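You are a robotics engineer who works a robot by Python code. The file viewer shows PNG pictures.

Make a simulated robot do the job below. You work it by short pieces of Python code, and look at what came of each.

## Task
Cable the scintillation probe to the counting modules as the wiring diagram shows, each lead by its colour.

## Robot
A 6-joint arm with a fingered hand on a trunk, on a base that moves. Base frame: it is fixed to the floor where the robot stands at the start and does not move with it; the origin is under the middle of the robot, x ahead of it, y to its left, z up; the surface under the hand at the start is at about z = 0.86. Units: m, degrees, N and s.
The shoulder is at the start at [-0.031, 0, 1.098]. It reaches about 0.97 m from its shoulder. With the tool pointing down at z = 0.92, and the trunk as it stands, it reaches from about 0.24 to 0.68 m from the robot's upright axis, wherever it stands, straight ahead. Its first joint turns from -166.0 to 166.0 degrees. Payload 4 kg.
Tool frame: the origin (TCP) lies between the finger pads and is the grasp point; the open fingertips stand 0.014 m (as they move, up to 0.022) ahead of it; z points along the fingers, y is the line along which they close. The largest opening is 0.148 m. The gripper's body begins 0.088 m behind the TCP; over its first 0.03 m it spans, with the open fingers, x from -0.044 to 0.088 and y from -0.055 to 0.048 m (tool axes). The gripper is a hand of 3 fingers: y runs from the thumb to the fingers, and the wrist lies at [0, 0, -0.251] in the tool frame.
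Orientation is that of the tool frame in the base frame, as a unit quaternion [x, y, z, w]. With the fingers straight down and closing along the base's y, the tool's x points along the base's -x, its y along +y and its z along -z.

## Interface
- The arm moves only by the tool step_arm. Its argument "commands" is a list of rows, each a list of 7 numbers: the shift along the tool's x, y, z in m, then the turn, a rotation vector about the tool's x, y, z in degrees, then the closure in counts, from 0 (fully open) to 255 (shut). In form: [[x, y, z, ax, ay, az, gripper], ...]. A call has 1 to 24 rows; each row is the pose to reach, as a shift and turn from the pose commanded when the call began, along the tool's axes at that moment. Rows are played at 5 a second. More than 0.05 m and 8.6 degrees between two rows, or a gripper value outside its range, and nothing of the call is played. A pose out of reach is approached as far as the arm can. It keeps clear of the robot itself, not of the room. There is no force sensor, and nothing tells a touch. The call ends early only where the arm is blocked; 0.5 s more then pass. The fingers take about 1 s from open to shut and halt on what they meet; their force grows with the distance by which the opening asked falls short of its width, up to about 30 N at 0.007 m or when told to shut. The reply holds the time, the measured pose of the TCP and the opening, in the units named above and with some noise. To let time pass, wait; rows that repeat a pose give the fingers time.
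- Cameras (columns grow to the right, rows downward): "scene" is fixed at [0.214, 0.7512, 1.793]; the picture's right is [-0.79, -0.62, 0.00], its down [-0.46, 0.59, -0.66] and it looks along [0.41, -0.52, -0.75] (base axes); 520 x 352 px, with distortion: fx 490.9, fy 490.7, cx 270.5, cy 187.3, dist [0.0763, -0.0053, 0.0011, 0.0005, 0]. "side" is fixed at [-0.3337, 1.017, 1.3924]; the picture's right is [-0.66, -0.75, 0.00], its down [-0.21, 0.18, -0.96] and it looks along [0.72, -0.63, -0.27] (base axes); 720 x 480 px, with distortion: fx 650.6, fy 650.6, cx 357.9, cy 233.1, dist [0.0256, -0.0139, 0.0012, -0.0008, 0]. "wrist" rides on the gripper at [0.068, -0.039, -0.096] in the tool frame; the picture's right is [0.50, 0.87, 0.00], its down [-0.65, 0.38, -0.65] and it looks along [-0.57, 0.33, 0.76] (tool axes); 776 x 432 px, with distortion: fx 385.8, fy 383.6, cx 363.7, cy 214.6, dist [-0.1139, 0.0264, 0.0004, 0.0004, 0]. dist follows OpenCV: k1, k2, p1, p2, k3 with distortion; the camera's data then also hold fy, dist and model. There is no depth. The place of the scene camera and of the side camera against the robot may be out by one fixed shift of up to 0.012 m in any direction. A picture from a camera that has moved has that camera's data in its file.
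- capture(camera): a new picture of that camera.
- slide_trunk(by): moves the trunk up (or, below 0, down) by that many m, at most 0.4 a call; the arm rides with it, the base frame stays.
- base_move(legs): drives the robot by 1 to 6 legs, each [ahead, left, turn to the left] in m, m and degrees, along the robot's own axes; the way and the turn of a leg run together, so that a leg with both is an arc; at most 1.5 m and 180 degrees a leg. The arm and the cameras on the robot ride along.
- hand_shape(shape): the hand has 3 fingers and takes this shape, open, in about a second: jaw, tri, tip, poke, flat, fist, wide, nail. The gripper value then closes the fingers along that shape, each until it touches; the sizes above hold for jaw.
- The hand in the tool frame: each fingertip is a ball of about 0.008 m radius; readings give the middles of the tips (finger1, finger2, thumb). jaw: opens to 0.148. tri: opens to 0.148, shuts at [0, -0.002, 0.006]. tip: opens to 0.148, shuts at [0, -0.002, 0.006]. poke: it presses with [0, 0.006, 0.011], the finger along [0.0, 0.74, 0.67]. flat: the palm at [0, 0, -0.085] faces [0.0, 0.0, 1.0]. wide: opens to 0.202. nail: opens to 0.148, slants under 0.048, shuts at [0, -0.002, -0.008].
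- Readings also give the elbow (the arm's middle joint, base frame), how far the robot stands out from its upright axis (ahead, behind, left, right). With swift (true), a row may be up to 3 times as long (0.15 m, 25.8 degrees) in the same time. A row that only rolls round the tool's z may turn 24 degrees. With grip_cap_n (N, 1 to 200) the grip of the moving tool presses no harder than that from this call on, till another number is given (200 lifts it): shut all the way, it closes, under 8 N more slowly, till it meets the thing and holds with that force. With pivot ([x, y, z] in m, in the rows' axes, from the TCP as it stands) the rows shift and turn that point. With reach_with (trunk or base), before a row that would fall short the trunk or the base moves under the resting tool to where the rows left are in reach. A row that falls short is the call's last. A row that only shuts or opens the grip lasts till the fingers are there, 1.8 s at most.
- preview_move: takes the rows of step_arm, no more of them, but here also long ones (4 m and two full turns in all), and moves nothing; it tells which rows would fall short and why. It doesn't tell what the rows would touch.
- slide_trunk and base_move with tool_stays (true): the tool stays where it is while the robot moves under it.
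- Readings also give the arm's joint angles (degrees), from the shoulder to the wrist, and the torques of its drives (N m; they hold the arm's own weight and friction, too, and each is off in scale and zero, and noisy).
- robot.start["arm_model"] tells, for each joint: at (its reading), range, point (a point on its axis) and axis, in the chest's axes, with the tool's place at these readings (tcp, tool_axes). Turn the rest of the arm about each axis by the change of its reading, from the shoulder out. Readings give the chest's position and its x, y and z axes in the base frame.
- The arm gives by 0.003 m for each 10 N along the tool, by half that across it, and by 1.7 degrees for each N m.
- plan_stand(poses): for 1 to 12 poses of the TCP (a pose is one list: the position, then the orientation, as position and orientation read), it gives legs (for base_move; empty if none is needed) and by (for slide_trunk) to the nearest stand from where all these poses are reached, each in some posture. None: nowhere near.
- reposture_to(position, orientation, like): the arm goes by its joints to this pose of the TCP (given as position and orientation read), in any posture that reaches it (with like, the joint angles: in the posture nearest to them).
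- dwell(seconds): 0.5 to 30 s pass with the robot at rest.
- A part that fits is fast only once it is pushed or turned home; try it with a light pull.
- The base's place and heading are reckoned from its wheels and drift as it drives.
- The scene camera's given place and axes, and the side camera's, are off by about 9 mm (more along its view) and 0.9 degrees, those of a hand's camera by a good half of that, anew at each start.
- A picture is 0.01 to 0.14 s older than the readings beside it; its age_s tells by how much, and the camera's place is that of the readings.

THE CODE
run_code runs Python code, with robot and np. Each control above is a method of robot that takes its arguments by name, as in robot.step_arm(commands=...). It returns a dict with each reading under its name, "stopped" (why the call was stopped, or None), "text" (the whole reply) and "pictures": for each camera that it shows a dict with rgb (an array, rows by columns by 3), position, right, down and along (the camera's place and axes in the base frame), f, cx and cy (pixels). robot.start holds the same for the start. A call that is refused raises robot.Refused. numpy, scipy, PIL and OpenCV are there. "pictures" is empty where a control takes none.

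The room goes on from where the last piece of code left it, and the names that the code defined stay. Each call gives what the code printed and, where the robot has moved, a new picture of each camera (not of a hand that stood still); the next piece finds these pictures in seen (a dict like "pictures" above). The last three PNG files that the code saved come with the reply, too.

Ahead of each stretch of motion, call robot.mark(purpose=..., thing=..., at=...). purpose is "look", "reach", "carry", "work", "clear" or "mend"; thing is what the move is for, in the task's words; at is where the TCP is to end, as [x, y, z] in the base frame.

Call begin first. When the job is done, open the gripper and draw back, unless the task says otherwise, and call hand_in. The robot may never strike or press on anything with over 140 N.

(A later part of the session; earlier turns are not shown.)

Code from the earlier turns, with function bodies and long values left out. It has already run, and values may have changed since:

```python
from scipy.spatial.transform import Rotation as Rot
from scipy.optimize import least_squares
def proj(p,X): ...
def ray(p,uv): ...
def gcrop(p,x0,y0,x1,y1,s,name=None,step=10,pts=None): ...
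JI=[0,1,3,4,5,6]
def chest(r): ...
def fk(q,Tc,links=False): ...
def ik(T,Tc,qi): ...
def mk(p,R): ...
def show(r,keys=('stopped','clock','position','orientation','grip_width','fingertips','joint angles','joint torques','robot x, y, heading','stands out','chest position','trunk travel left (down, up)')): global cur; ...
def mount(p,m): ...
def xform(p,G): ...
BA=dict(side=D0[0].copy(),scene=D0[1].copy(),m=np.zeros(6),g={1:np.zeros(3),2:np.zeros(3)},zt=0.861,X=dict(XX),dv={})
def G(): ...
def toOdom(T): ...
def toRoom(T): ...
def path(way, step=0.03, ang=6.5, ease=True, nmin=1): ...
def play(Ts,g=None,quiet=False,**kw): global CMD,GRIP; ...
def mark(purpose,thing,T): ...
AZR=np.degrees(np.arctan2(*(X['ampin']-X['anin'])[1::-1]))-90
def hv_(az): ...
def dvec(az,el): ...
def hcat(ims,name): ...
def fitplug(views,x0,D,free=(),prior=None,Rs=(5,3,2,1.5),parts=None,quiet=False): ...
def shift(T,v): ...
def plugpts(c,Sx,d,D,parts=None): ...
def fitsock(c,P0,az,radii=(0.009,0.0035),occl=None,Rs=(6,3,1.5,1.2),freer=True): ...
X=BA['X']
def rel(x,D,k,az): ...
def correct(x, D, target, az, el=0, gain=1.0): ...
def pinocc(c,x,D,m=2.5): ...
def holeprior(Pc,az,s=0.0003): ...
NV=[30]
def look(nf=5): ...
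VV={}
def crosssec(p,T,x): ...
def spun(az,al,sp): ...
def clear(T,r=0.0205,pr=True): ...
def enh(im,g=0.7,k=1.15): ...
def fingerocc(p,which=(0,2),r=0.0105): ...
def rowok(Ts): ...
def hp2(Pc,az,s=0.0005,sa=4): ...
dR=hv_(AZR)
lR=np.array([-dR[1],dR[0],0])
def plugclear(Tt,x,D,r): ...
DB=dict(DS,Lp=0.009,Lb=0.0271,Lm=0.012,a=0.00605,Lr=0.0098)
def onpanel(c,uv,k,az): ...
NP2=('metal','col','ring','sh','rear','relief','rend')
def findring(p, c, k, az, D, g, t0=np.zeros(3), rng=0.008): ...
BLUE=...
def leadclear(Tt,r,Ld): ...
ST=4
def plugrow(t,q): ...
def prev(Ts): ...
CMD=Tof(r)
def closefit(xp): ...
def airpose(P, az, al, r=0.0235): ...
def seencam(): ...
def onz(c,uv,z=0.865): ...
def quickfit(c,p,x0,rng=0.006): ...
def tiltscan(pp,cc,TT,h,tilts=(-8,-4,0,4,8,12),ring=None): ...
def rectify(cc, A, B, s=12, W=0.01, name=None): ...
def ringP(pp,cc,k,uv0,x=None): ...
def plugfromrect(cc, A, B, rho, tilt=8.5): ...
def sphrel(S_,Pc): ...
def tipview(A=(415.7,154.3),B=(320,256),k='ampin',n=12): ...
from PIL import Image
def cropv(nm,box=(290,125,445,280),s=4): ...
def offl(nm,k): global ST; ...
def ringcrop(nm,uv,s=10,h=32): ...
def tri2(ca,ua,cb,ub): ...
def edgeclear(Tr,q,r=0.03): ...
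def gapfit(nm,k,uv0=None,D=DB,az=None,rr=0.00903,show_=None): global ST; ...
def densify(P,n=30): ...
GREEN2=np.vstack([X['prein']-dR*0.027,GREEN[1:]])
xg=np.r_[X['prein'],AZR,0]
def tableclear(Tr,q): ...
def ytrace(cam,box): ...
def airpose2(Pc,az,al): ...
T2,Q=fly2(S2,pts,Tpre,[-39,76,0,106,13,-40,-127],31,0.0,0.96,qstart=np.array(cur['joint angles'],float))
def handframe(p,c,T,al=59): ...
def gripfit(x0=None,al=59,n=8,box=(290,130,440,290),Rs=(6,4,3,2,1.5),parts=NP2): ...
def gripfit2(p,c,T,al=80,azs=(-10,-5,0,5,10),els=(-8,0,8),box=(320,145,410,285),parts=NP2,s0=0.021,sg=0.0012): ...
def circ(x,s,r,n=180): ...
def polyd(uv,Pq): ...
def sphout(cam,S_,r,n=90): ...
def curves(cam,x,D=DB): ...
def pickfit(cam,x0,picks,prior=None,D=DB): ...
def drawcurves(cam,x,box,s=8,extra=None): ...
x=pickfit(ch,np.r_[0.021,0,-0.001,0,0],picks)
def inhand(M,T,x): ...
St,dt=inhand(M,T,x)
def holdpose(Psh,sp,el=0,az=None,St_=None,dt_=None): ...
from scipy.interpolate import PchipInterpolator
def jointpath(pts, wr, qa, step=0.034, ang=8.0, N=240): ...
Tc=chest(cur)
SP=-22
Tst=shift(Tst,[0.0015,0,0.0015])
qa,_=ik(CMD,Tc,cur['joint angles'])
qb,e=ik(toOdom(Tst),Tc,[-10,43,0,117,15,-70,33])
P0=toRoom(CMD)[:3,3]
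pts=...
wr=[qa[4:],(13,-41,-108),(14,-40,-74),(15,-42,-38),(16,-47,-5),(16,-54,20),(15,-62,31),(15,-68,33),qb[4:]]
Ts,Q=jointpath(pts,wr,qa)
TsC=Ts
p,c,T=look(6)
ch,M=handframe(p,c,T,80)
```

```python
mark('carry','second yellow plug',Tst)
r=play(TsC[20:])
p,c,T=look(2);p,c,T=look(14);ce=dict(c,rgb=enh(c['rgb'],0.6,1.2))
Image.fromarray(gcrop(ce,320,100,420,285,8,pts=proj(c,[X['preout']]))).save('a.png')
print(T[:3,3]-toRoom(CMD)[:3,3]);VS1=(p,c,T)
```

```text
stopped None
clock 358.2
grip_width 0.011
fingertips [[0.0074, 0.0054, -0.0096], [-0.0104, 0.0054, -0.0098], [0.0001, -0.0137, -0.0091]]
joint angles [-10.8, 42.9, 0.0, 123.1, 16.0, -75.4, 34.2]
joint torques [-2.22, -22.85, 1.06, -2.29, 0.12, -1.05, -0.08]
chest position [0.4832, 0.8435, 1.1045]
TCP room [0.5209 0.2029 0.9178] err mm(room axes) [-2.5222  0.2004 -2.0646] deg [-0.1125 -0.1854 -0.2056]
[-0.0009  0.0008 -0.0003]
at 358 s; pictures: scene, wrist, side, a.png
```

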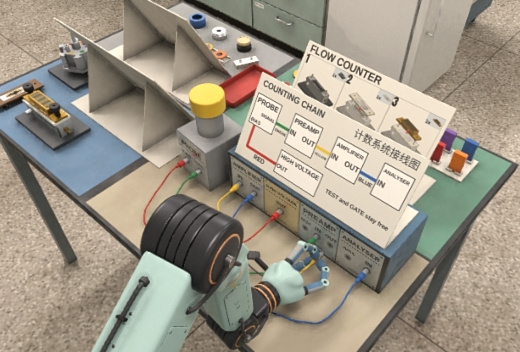

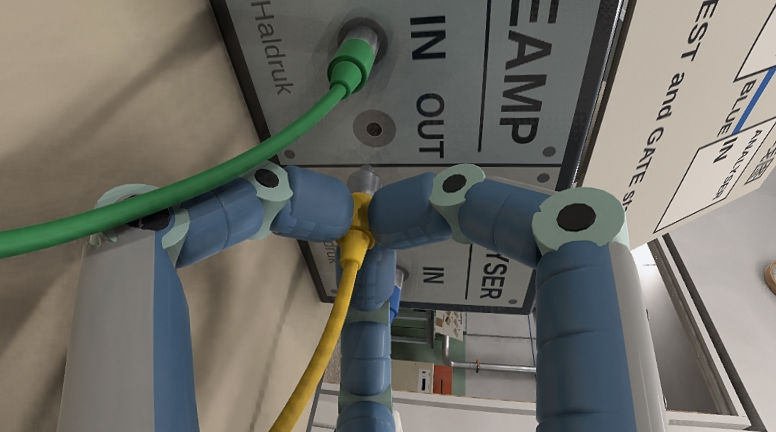

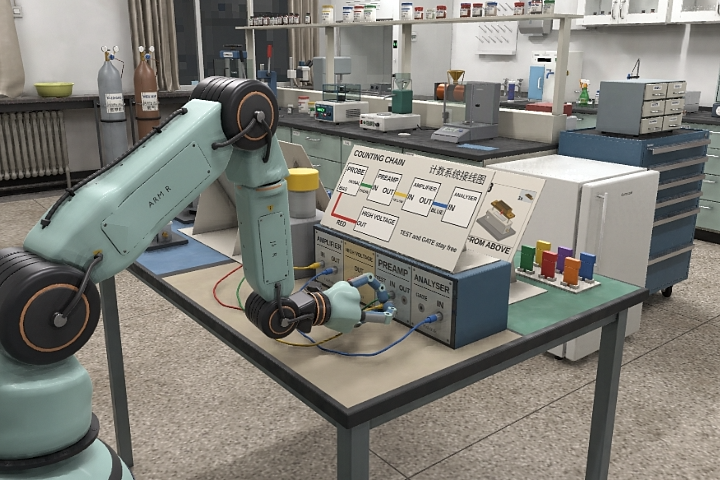

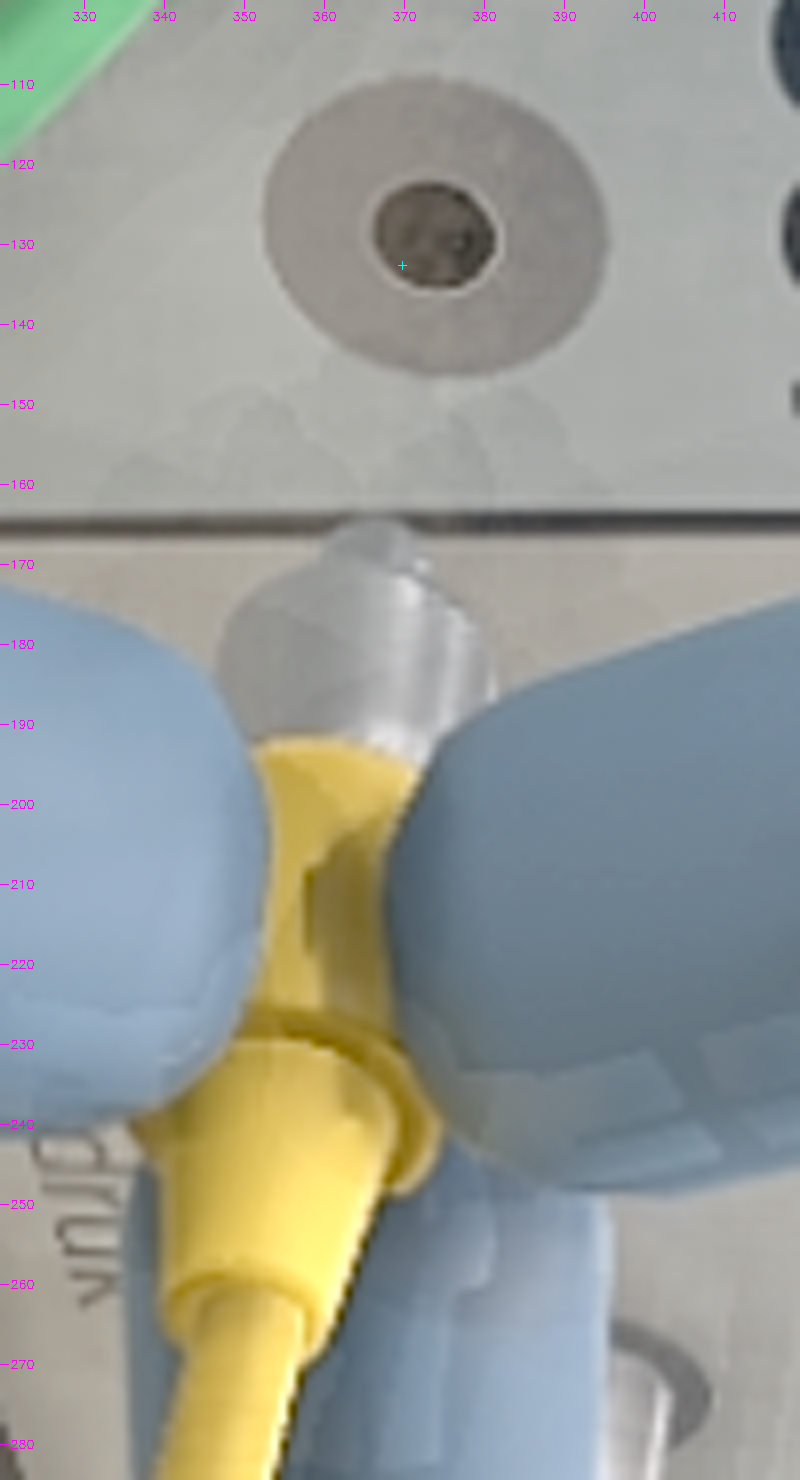

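```python
def sockfit(p,c,uv0,occ=None):
    oc=fingerocc(p,r=0.0095);o=(lambda q:oc(q)|occ(q)) if occ else oc
    P_=onpanel(c,np.array(uv0,float),'preout',AZR)
    for it in range(2): P_,uv_,xx,m=fitsock(c,P_,AZR,radii=(0.009,),occl=o)
    Pc=c['position']+(P_-c['position'])*0.00903/xx[2];print('ring uv',np.round(uv_,2),'r %.3f'%(xx[2]*1e3),'med %.2f'%m,'Pc',Pc,'dist %.1f'%(np.linalg.norm(Pc-c['position'])*1e3));return Pc,uv_
Pc,uvo=sockfit(p,c,(374,128.5))
# scale check with the PREAMP IN ring
oc=fingerocc(p,r=0.0095);Pi=onpanel(c,np.array([363.,41]),'prein',AZR);po=pinocc(c,np.r_[Pi,AZR,0],DB)
for it in range(2): Pi,uvi,xx,m=fitsock(c,Pi,AZR,radii=(0.009,),occl=lambda q:po(q)|oc(q));po=pinocc(c,np.r_[Pi,AZR,0],DB)
Po=onpanel(c,uvo,'preout',AZR);print(uvi,xx*1e3,'spacing on X plane',np.linalg.norm(Pi-Po)*1e3,(Pi-Po)*1e3,'map spacing',np.linalg.norm(X['prein']-X['preout'])*1e3,np.linalg.norm(X['test']-X['prein'])*1e3)
picks={'sh':[(348.3,176.4),(352.6,171.6),(358.3,169.5),(376.4,174.5),(379.8,179.5)],'sil':[(346.4,183.3),(381.2,185.1)],'ring':[(351.4,192.2),(359.5,191.3),(371.4,194.6)],
'rear':[(350.8,225.4),(357,225.4),(364.5,228.3),(370.8,233),(374.3,240.8),(372,247.4),(335.6,240.2)],'tail':[(342.6,259.3),(348.3,258.2),(355.8,261),(359.5,266.4),(339.3,263.5)],'pin':[(360.3,167.3),(366.4,163.9),(371.4,166),(373.3,169.5)]}
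Tl=T.copy();x0=np.r_[(T@np.r_[St,1])[:3],AZR,-2];xr=pickfit(c,x0,picks);crosssec(p,T,xr);rel(xr,DB,Pc,AZR)
th=np.linspace(0,2*np.pi,120)[:,None]
hcat([drawcurves(ce,xr,(320,100,420,285),8,extra=Pc+0.00903*(np.cos(th)*lR+np.sin(th)*[0,0,1.]))],'a.png')
```

```text
ring uv [373.8  128.67] r 9.016 med 0.02 Pc [0.5222 0.1564 0.9158] dist 161.7
[362.0126  42.7222] [-0.0091 -0.0111  8.9132] spacing on X plane 35.85606182616616 [35.8187 -1.6288  0.1554] map spacing 35.52050315535321 36.204985933666244
pickfit [522.75 189.46 917.02] [-93.57  -2.79] rms 0.41 px sd [0.34 0.41 0.12] [0.3  0.12]
f1 along -22.4 left 1.8 up 11.8 radial 11.9 ang 81
f2 along -24.6 left -12.2 up 1.0 radial 12.3 ang 175
th along -24.1 left 7.7 up -7.8 radial 10.9 ang -45
tip rel socket mm: depth -24.07 lateral(left+) -1.15 up 0.77 | yaw -0.82 pitch -2.79
at 358 s; pictures: a.png
```

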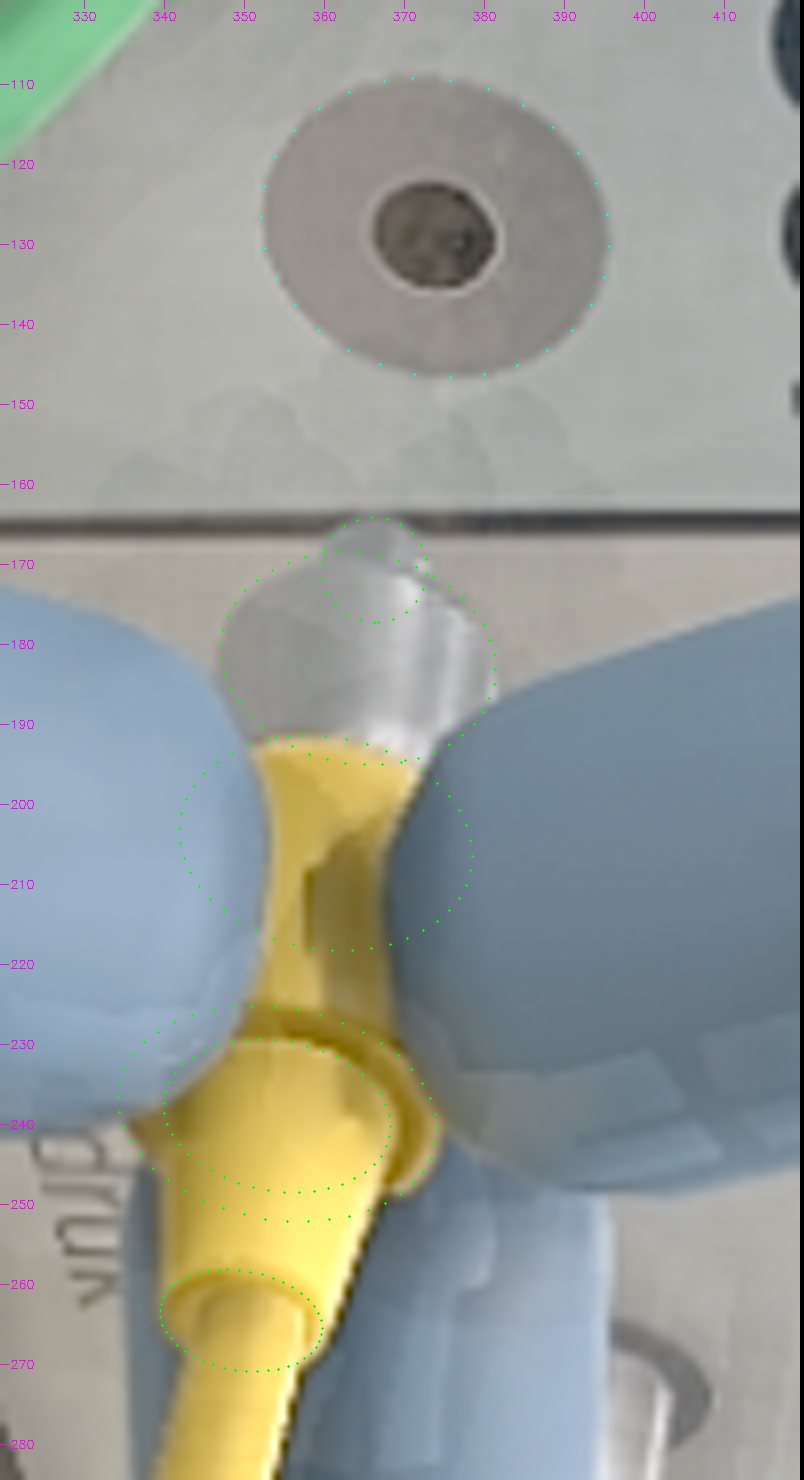

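```python
def biasfit(nm,k,g):
    global ST
    v=VV[nm];S0=ST;ST=v['st']
    try:
        pp=v['p'];cc_=xform(mount(pp,BA['m']),G());oc=fingerocc(pp,r=0.0095)
        P_,uv=findring(pp,cc_,k,AZR,DB,g);po=pinocc(cc_,np.r_[P_-dR*g,AZR,1],DB)
        P2,uv2,xx,m=fitsock(cc_,P_,AZR,radii=(0.009,),occl=lambda q:po(q)|oc(q));Pq=cc_['position']+(P2-cc_['position'])*0.00903/xx[2]
        best=[]
        for el in (0,3,6):
            x,_,E=fitplug([(cc_,oc)],np.r_[Pq-dR*g,AZR,el],DB,prior=hp2(Pq,AZR,0.0003,4),Rs=(3,2),parts=NP2,quiet=True)
            x,_,E=fitplug([(cc_,oc)],x,DB,Rs=(1.5,1.5),parts=NP2,quiet=True)
            best.append((int(sum(((np.abs(((proj(cc_,P)-e)*n).sum(1))<0.5)&ok).sum() for (t_,P),(e,n,ok) in zip(plugpts(cc_,x[:3],dvec(x[3],x[4]),DB,NP2),E[0]))),*x))
        best.sort(reverse=True);x=np.array(best[0][1:]);d=dvec(x[3],x[4]);h=x[:3]+d*((Pq-x[:3])@dR)/(d@dR)-Pq
        print(nm,best[0][0],'axis at hole: left %.2f up %.2f gap %.2f yaw %.1f pitch %.1f'%(h@lR*1e3,h[2]*1e3,(Pq-x[:3])@dR*1e3,x[3]-AZR,x[4]))
    finally: ST=S0
for a in [('w154','anin',0.0007),('w160','anin',0.0004),('w182','prein',0.0008),('w186','prein',0.0003),('w204','ampout',0.006),('w276','ampin',0.006),('w286','ampin',0.0008),('w290','ampin',0.0004)]: biasfit(*a)
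# the green plug in the present picture
oc=fingerocc(p,r=0.0095);Pig=c['position']+(Pi-c['position'])*0.00903/9.016e-3
xg_,_,E=fitplug([(c,oc)],np.r_[Pig,AZR,0],DB,Rs=(3,2,1.5,1.5),parts=NP2);rel(xg_,DB,Pig,AZR)
x2,_,E=fitplug([(c,fingerocc(p,r=0.0085))],xr,DB,Rs=(1.2,1.2),parts=NP2);rel(x2,DB,Pc,AZR)
```

```text
w154 75 axis at hole: left 0.86 up 0.58 gap 2.28 yaw -1.8 pitch 2.6
w160 68 axis at hole: left 1.04 up 0.50 gap 1.75 yaw -1.8 pitch 1.1
w182 70 axis at hole: left 0.47 up 0.44 gap 1.75 yaw 0.7 pitch 1.3
w186 69 axis at hole: left 0.75 up 0.72 gap 1.88 yaw -1.2 pitch -0.4
w204 72 axis at hole: left -0.04 up -0.22 gap 6.24 yaw 1.2 pitch 4.5
w276 74 axis at hole: left 1.21 up 0.93 gap 8.22 yaw -0.0 pitch 5.8
w286 77 axis at hole: left 1.09 up 0.95 gap 2.66 yaw 1.0 pitch 1.5
w290 74 axis at hole: left 1.30 up 1.31 gap 3.27 yaw -0.2 pitch -1.2
fit [0.5586 0.1565 0.9162] [-94.4   -0.04] {} n 84 med 0.13 sd [0.16 0.45 0.09] [0.15 0.13]
tip rel socket mm: depth 7.24 lateral(left+) 0.15 up 0.18 | yaw -1.65 pitch -0.04
fit [0.5241 0.1916 0.9175] [-95.66  -3.4 ] {} n 47 med 0.11 sd [0.36 0.46 0.13] [0.36 0.15]
tip rel socket mm: depth -26.29 lateral(left+) -0.24 up 1.16 | yaw -2.91 pitch -3.40
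at 358 s; pictures: none, as the robot has not moved
```

```python
xe=xr.copy();xe[:3]+=-lR*0.00025-dR*0.0003;xe[3]=AZR-1.4;xe[4]=-3.0
Tg=correct(xe,DB,Pc-dR*0.0042+[0,0,0.0002],AZR-0.3,el=-1.2);clear(Tg,0.012)
print((Tg[:3,3]-toRoom(CMD)[:3,3])*1e3)
Ts=path([Tg],step=0.008,nmin=3);mark('carry','second yellow plug',Tg)
St2,dt2=inhand(np.eye(4),T,xe)
r=play(Ts)
def nearlook(uv0=None,n=14):
    p,c,T=look(2);p,c,T=look(n);ce=dict(c,rgb=enh(c['rgb'],0.6,1.2))
    xh=np.r_[(T@np.r_[St2,1])[:3],0,0];d=T[:3,:3]@dt2;xh[3]=np.degrees(np.arctan2(d[1],d[0]));xh[4]=np.degrees(np.arcsin(d[2]))
    Pn,uv=sockfit(p,c,proj(c,Pc)[0] if uv0 is None else uv0,pinocc(c,xh,DB));print('old Pc px',proj(c,Pc));rel(xh,DB,Pn,AZR);rel(xh,DB,Pc,AZR);print('T-CMD',(T[:3,3]-toRoom(CMD)[:3,3])*1e3)
    th=np.linspace(0,2*np.pi,120)[:,None]
    hcat([drawcurves(ce,xh,(325,130,410,280),8,extra=Pn+0.00903*(np.cos(th)*lR+np.sin(th)*[0,0,1.])),gcrop(ce,340,135,400,200,16)],'a.png');return p,c,T,xh,Pn
p,c,T,xh,Pn=nearlook()
```

```text
{'table': (12.6, 24.5), 'greennear': (2.7, 66.8)}
[  0.1034 -20.1037  -1.2324]
stopped None
clock 359.5
grip_width 0.011
fingertips [[0.0074, 0.0054, -0.0096], [-0.0104, 0.0054, -0.0098], [0.0001, -0.0137, -0.0091]]
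joint angles [-9.6, 44.6, 0.0, 119.4, 13.6, -74.9, 34.3]
joint torques [-1.66, -22.89, 1.09, -2.98, -0.02, -0.93, -0.03]
chest position [0.4832, 0.8435, 1.1045]
TCP room [0.5188 0.1827 0.9178] err mm(room axes) [-4.7122  0.0422 -0.8322] deg [ 0.1883 -0.1913 -0.2667]
ring uv [365.28 159.7 ] r 8.994 med 0.02 Pc [0.5214 0.1562 0.9142] dist 146.2
old Pc px [[369.0824 158.312 ]]
tip rel socket mm: depth -4.47 lateral(left+) -0.60 up 1.15 | yaw -0.28 pitch -1.51
tip rel socket mm: depth -4.22 lateral(left+) -1.36 up -0.43 | yaw -0.28 pitch -1.51
T-CMD [-2.301   0.8209 -0.8304]
at 359 s; pictures: scene, wrist, side, a.png
```

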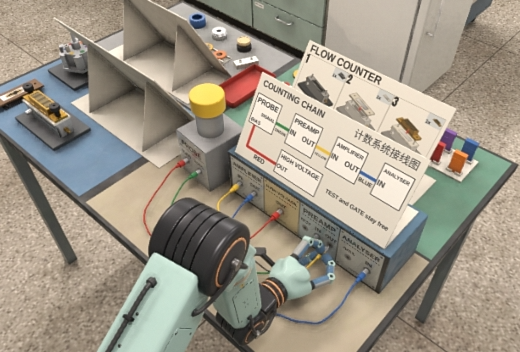

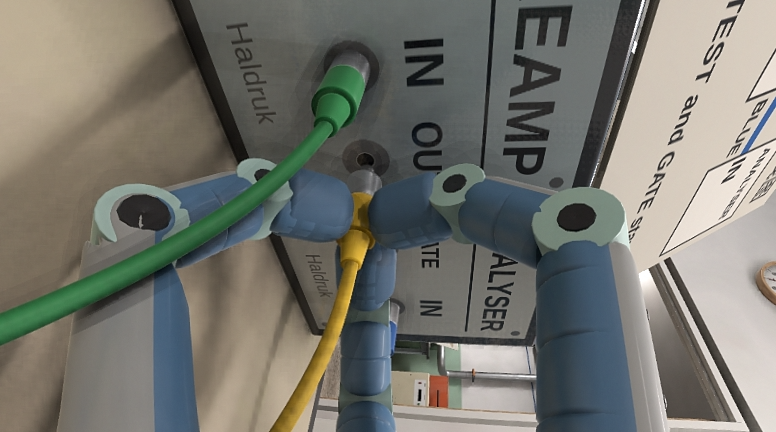

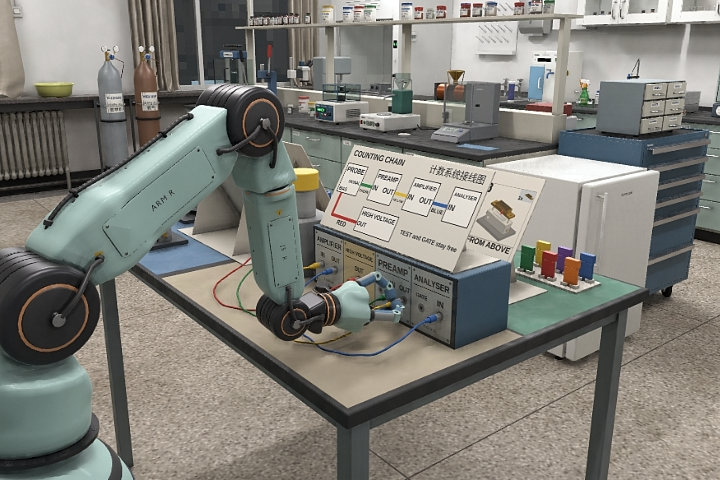

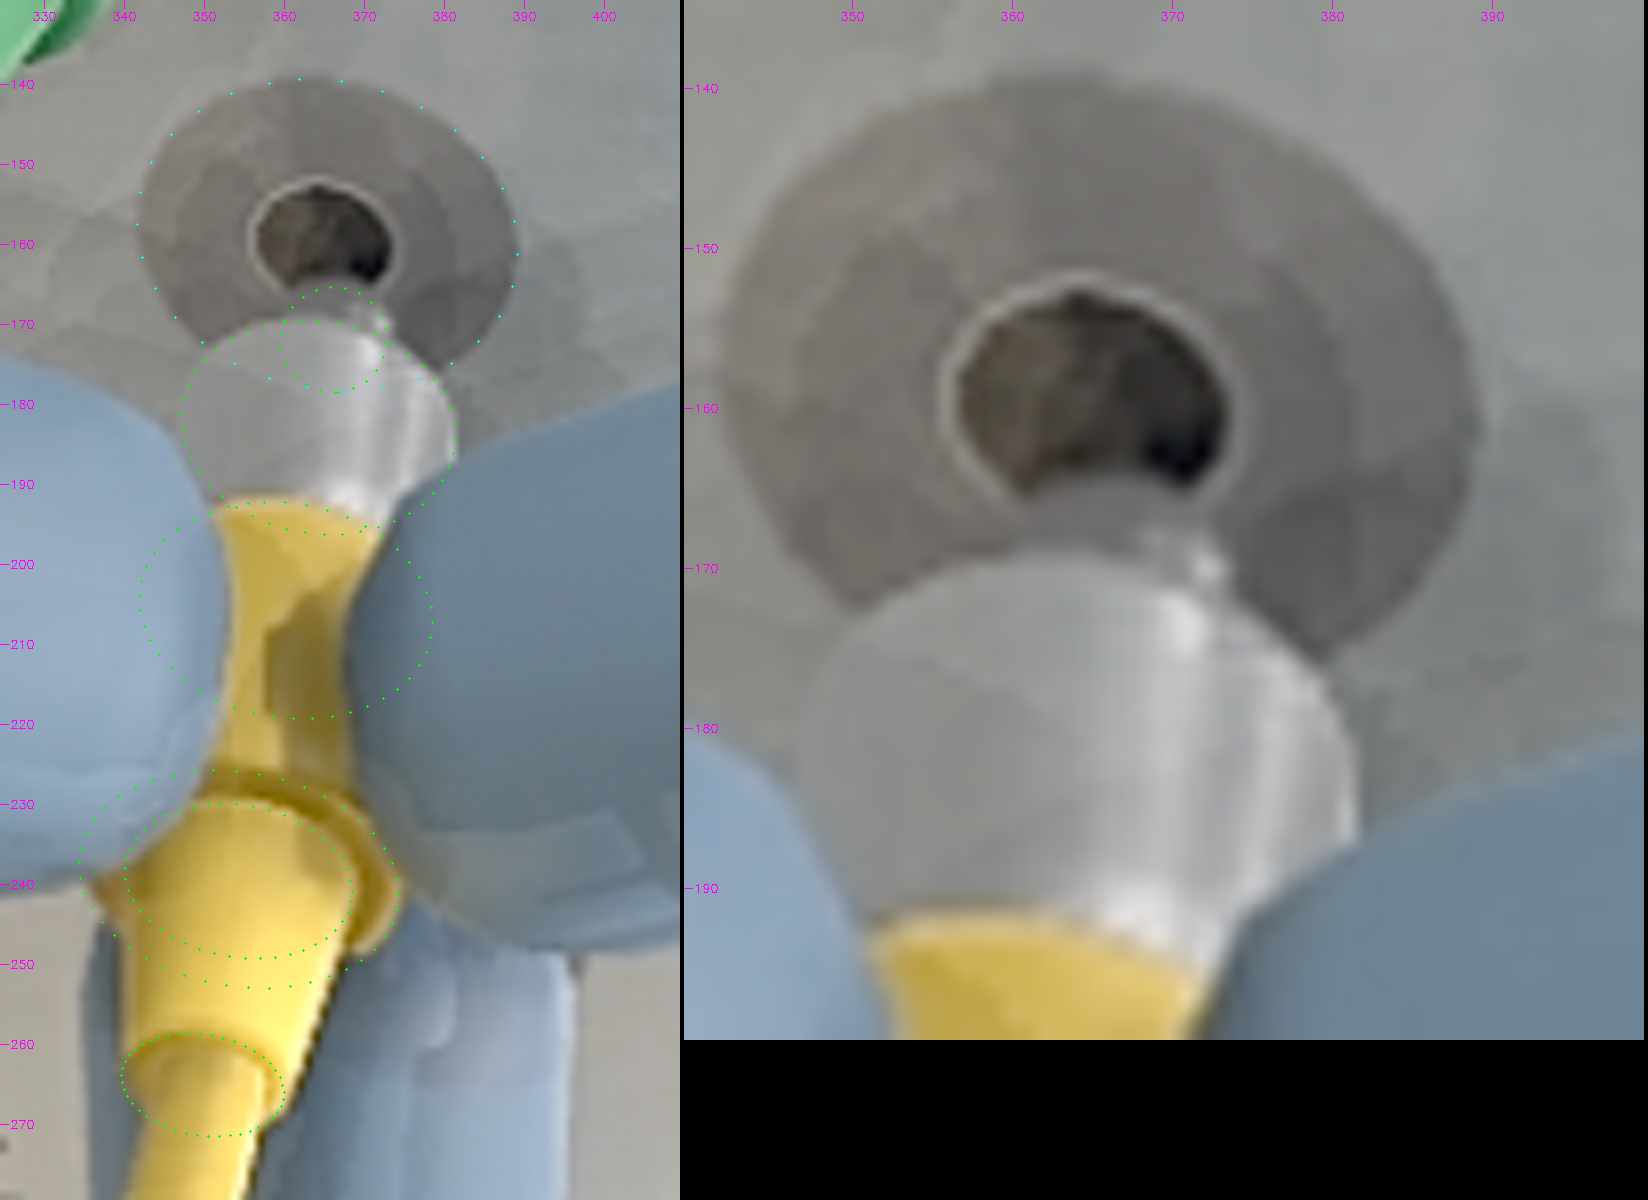

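```python
C0=toRoom(CMD);Pc=Pn
rows=[(2.0,0.3,-1.0),(4.2,0.3,-1.2),(6.2,0.3,-1.2),(8.0,0.3,-1.2)]
Ts=[toOdom(shift(C0,(dR*a+lR*l+np.array([0,0,u]))*1e-3)) for a,l,u in rows]
mark('work','second yellow plug into PREAMP OUT',toRoom(Ts[-1]))
r=play(Ts)
p,c,T,xh,Pn=nearlook()
```

```text
stopped None
clock 360.7
grip_width 0.0115
fingertips [[0.009, 0.0054, -0.0105], [-0.0104, 0.0054, -0.0098], [0.0001, -0.0137, -0.0091]]
joint angles [-9.5, 45.1, 0.0, 118.0, 13.5, -74.0, 34.1]
joint torques [-1.2, -23.58, 1.08, -4.13, 0.0, -1.05, -0.06]
chest position [0.4832, 0.8441, 1.1045]
TCP room [0.5193 0.1771 0.9161] err mm(room axes) [-4.092   2.4695 -1.3322] deg [ 0.0746 -0.237  -0.3582]
ring uv [367.42 170.88] r 8.958 med 0.03 Pc [0.5212 0.1558 0.9135] dist 140.9
old Pc px [[369.1433 171.228 ]]
tip rel socket mm: depth 2.06 lateral(left+) -0.24 up -0.49 | yaw -0.11 pitch -1.55
tip rel socket mm: depth 2.49 lateral(left+) -0.39 up -1.20 | yaw -0.11 pitch -1.55
T-CMD [-2.4031  1.8622 -1.957 ]
at 361 s; pictures: scene, wrist, side, a.png
```

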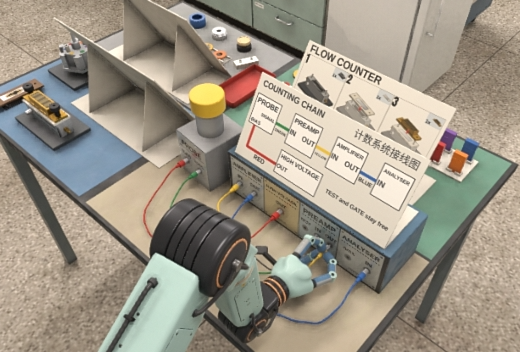

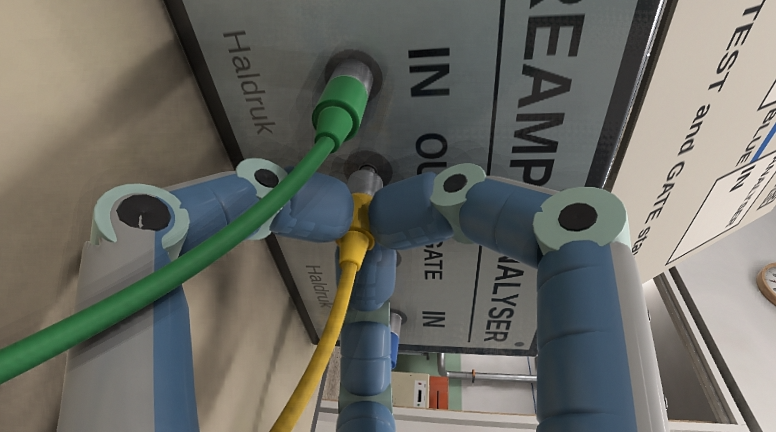

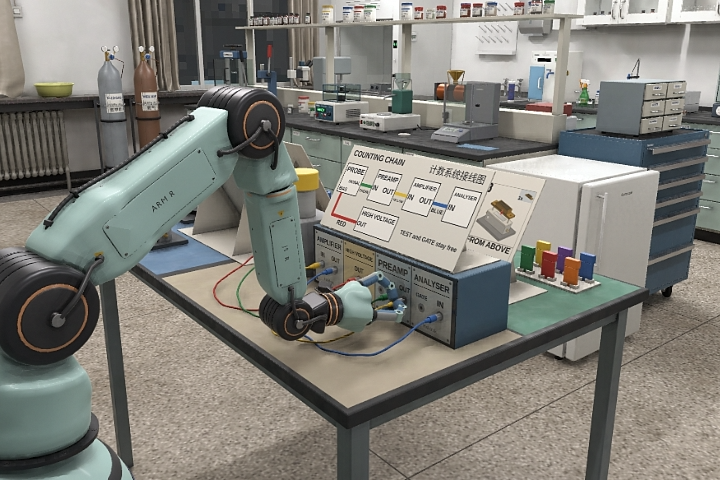

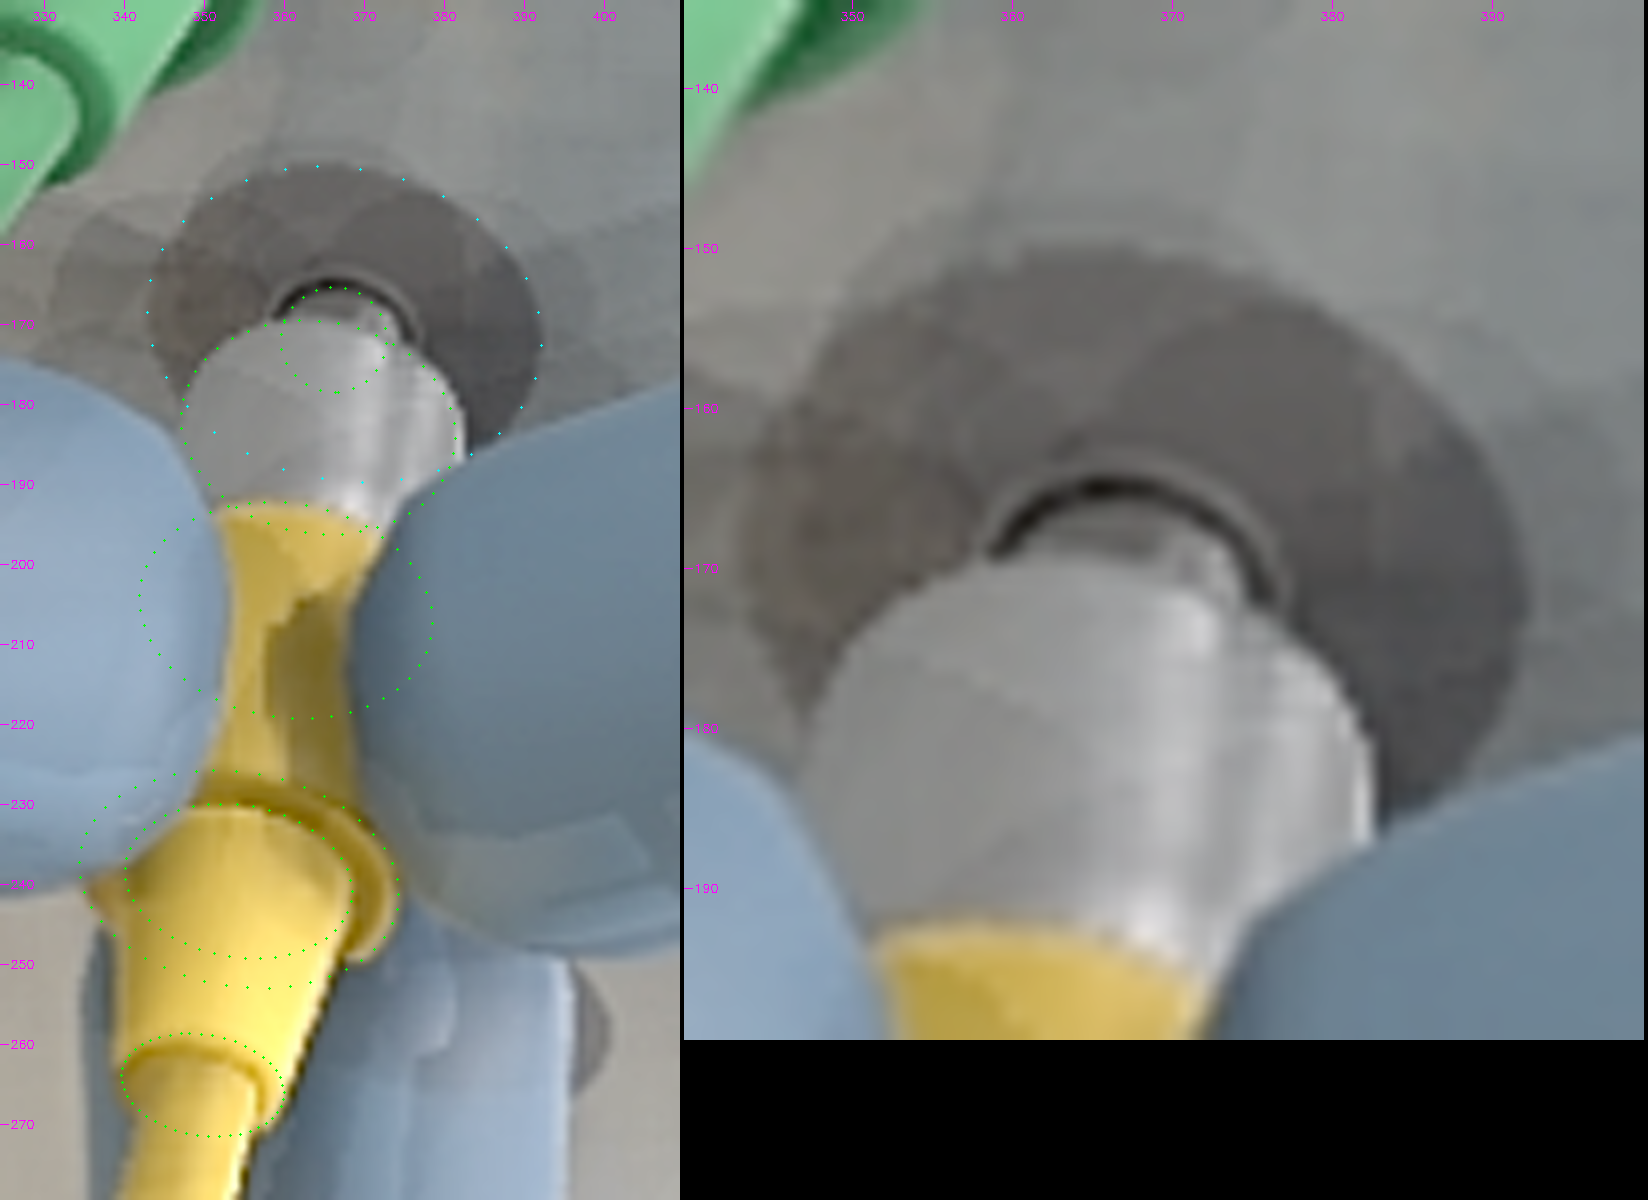

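```python
C0=toRoom(CMD);Pc=Pn
rows=[(1.0,0,0.1),(3.0,0,0.4),(5.2,0,0.7),(7.5,0,0.9)]
Ts=[toOdom(shift(C0,(dR*a+lR*l+np.array([0,0,u]))*1e-3)) for a,l,u in rows]
mark('work','second yellow plug into PREAMP OUT',toRoom(Ts[-1]))
r=play(Ts,255.0,grip_cap_n=24)
p,c,T,xh,Pn=nearlook()
```

```text
stopped None
clock 361.8
grip_width 0.0119
fingertips [[0.009, 0.0054, -0.0105], [-0.0104, 0.0054, -0.0098], [0.0005, -0.013, -0.0087]]
joint angles [-9.3, 45.1, 0.0, 117.0, 13.3, -72.9, 33.9]
joint torques [-0.47, -25.08, 1.07, -6.09, 0.12, -1.42, -0.03]
chest position [0.4828, 0.8441, 1.1051]
TCP room [0.5201 0.1706 0.9175] err mm(room axes) [-2.9425  3.4966 -0.8322] deg [ 0.1883 -0.1913 -0.2667]
ring uv [362.38 179.88] r 8.797 med 0.18 Pc [0.5194 0.154  0.9127] dist 139.8
old Pc px [[363.1316 179.4032]]
tip rel socket mm: depth 5.25 lateral(left+) 1.37 up 1.15 | yaw -0.21 pitch -1.58
tip rel socket mm: depth 7.13 lateral(left+) -0.34 up 0.37 | yaw -0.21 pitch -1.58
T-CMD [-2.351   4.2907 -1.9933]
at 362 s; pictures: scene, wrist, side, a.png
```

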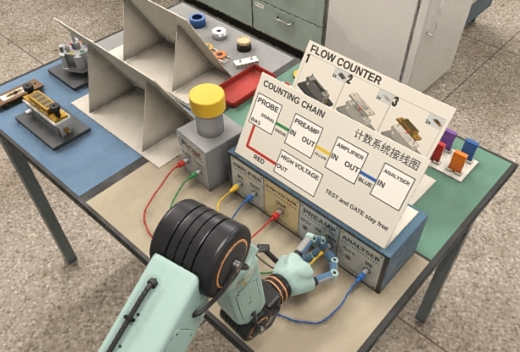

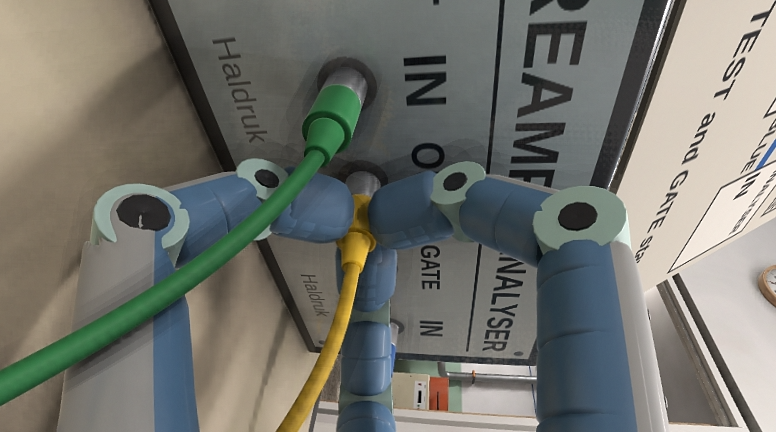

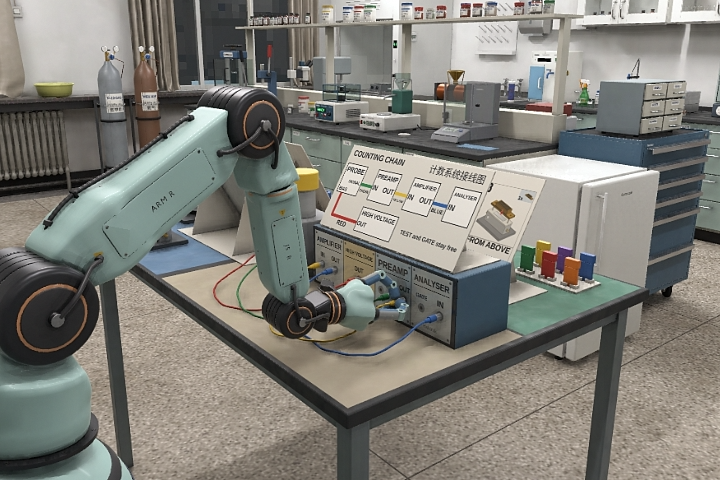

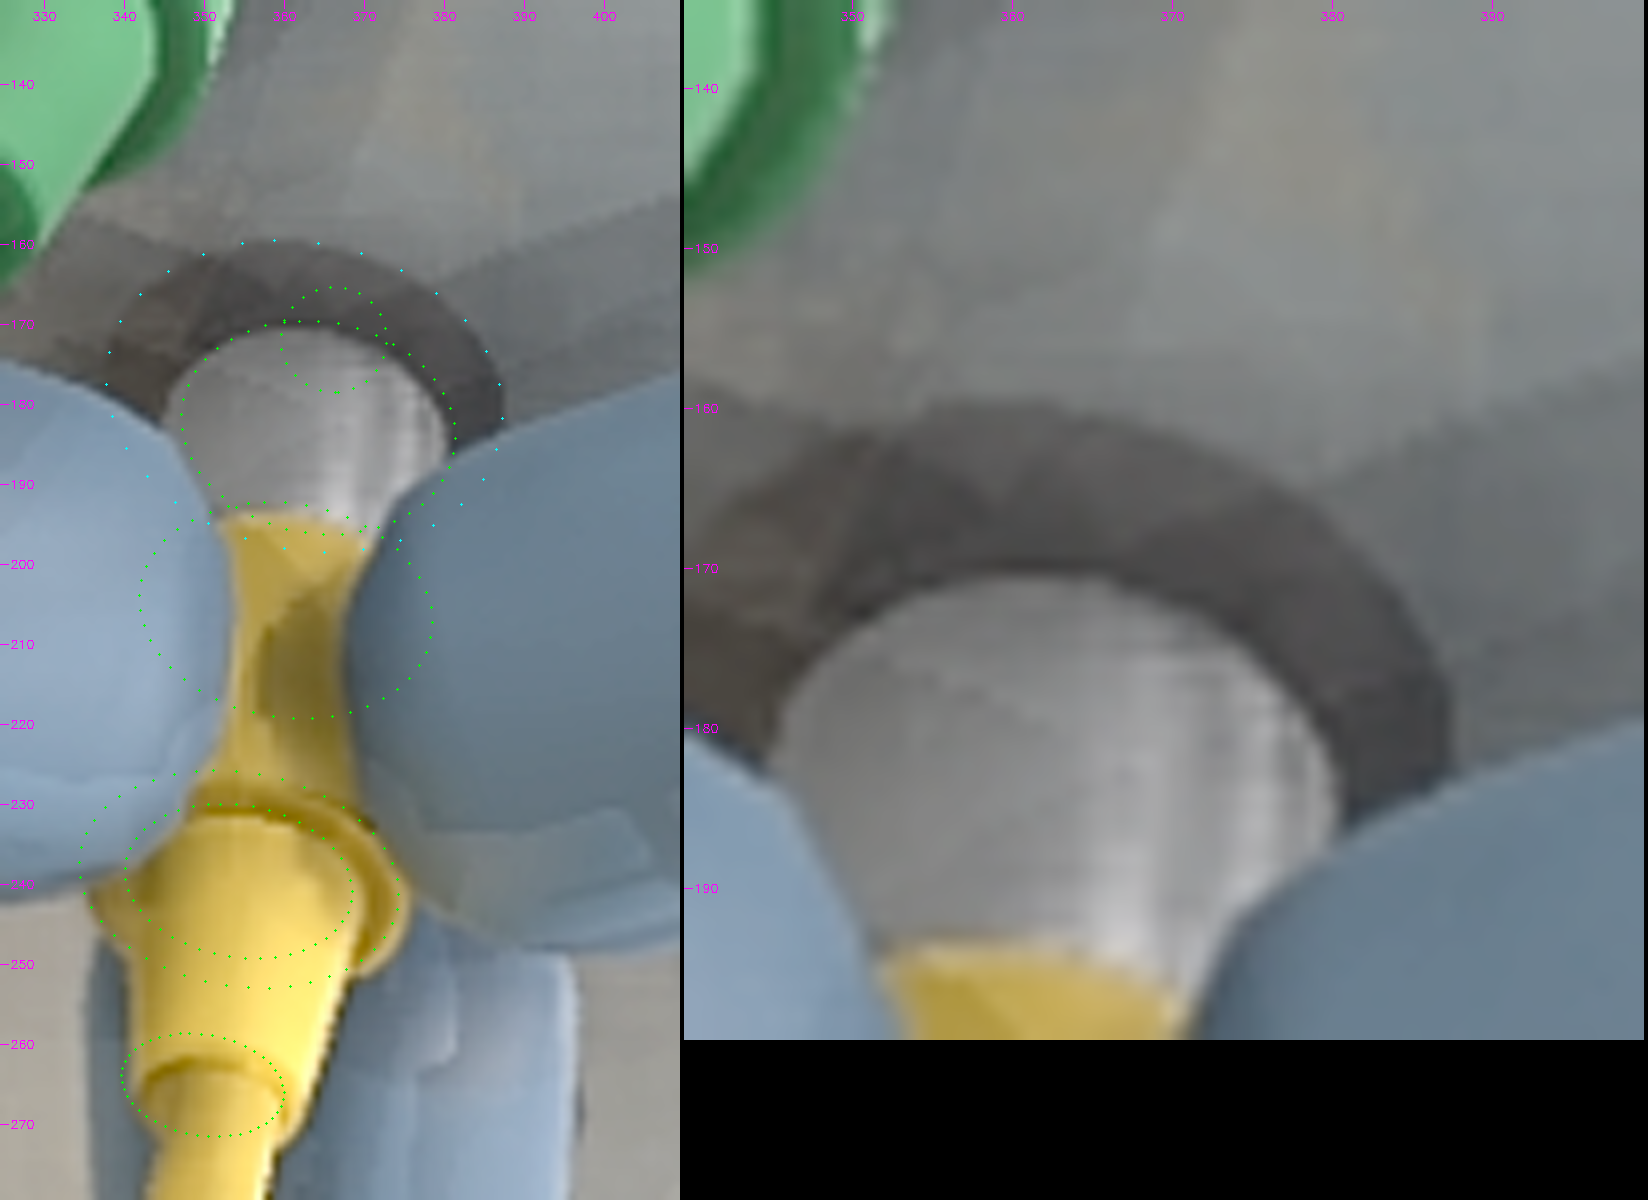

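```python
picks={'sh':[(346.2,178.9),(350.6,173.3),(360.8,170.3),(370.8,172.6),(377.6,177.9),(380.1,183.9)],'ring':[(352,193.6),(360.8,193.1),(370.1,195.8)],
'rear':[(349.5,227.6),(357,227.3),(364.5,229.5),(371.4,234.5),(375.8,242),(372,250.1),(335.6,242)],'tail':[(344,262.3),(350.8,260.8),(358.3,263.5),(362.6,269.5),(340.8,266.4)]}
Pq=Pn+(Pc-Pn)*0.7;Pq=c['position']+ray(c,np.array([362.4,179.9]))/np.linalg.norm(ray(c,np.array([362.4,179.9])))*np.linalg.norm(Pq-c['position'])
xq=pickfit(c,np.r_[Pq-dR*0.0025,AZR,-3],picks,prior=holeprior(Pq,AZR,0.0002));rel(xq,DB,Pq,AZR);crosssec(p,T,xq)
xq2=pickfit(c,xq,picks);rel(xq2,DB,Pq,AZR)
gapfit('w%d'%NV[0],'prein')
```

```text
pickfit [521.14 158.06 913.64] [-92.29  -3.29] rms 0.45 px sd [0.18 0.26 0.08] [0.3  0.15]
tip rel socket mm: depth 6.24 lateral(left+) 0.44 up 0.01 | yaw 0.46 pitch -3.29
f1 along -22.9 left 3.3 up 12.6 radial 13.0 ang 75
f2 along -23.9 left -12.0 up 0.8 radial 12.1 ang 176
th along -22.6 left 7.8 up -7.2 radial 10.6 ang -43
pickfit [522.4  159.64 914.04] [-93.3   -3.44] rms 0.31 px sd [0.35 0.46 0.12] [0.37 0.16]
tip rel socket mm: depth 4.60 lateral(left+) 1.47 up 0.39 | yaw -0.55 pitch -3.44
w304 prein [346.3  86.2] r 8.90 gap 0.42 yaw -3.6 pitch -0.9 | gap 0.40 yaw -1.3 pitch 0.4 | gap 0.30 yaw -0.7 pitch 0.7
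at 362 s; pictures: none, as the robot has not moved
```

```python
C0=toRoom(CMD);Pc=Pq
rows=[(1.2,0,-0.6),(3.2,0,-1.0),(5.0,0,-1.1)]
Ts=[toOdom(shift(C0,(dR*a+lR*l+np.array([0,0,u]))*1e-3)) for a,l,u in rows]
mark('work','second yellow plug into PREAMP OUT',toRoom(Ts[-1]))
r=play(Ts)
p,c,T,xh,Pn=nearlook()
```

```text
stopped None
clock 362.6
grip_width 0.0122
fingertips [[0.009, 0.0054, -0.0105], [-0.0104, 0.0054, -0.0098], [0.0004, -0.0139, -0.0097]]
joint angles [-9.3, 45.4, 0.0, 116.4, 13.4, -72.5, 33.8]
joint torques [0.26, -25.75, 0.95, -7.71, 0.07, -1.36, 0.03]
chest position [0.4836, 0.8449, 1.1036]
TCP room [0.5207 0.1686 0.9175] err mm(room axes) [-2.0773  6.4247  0.2678] deg [ 0.1883 -0.1913 -0.2667]
ring uv [363.44 183.93] r 8.643 med 0.07 Pc [0.5187 0.1522 0.914 ] dist 140.0
old Pc px [[359.0306 185.8426]]
tip rel socket mm: depth 5.96 lateral(left+) 2.69 up 0.83 | yaw -0.30 pitch -1.58
tip rel socket mm: depth 9.17 lateral(left+) 0.91 up 1.73 | yaw -0.30 pitch -1.58
T-CMD [-1.5265  6.7579  0.0584]
at 363 s; pictures: scene, wrist, side, a.png
```

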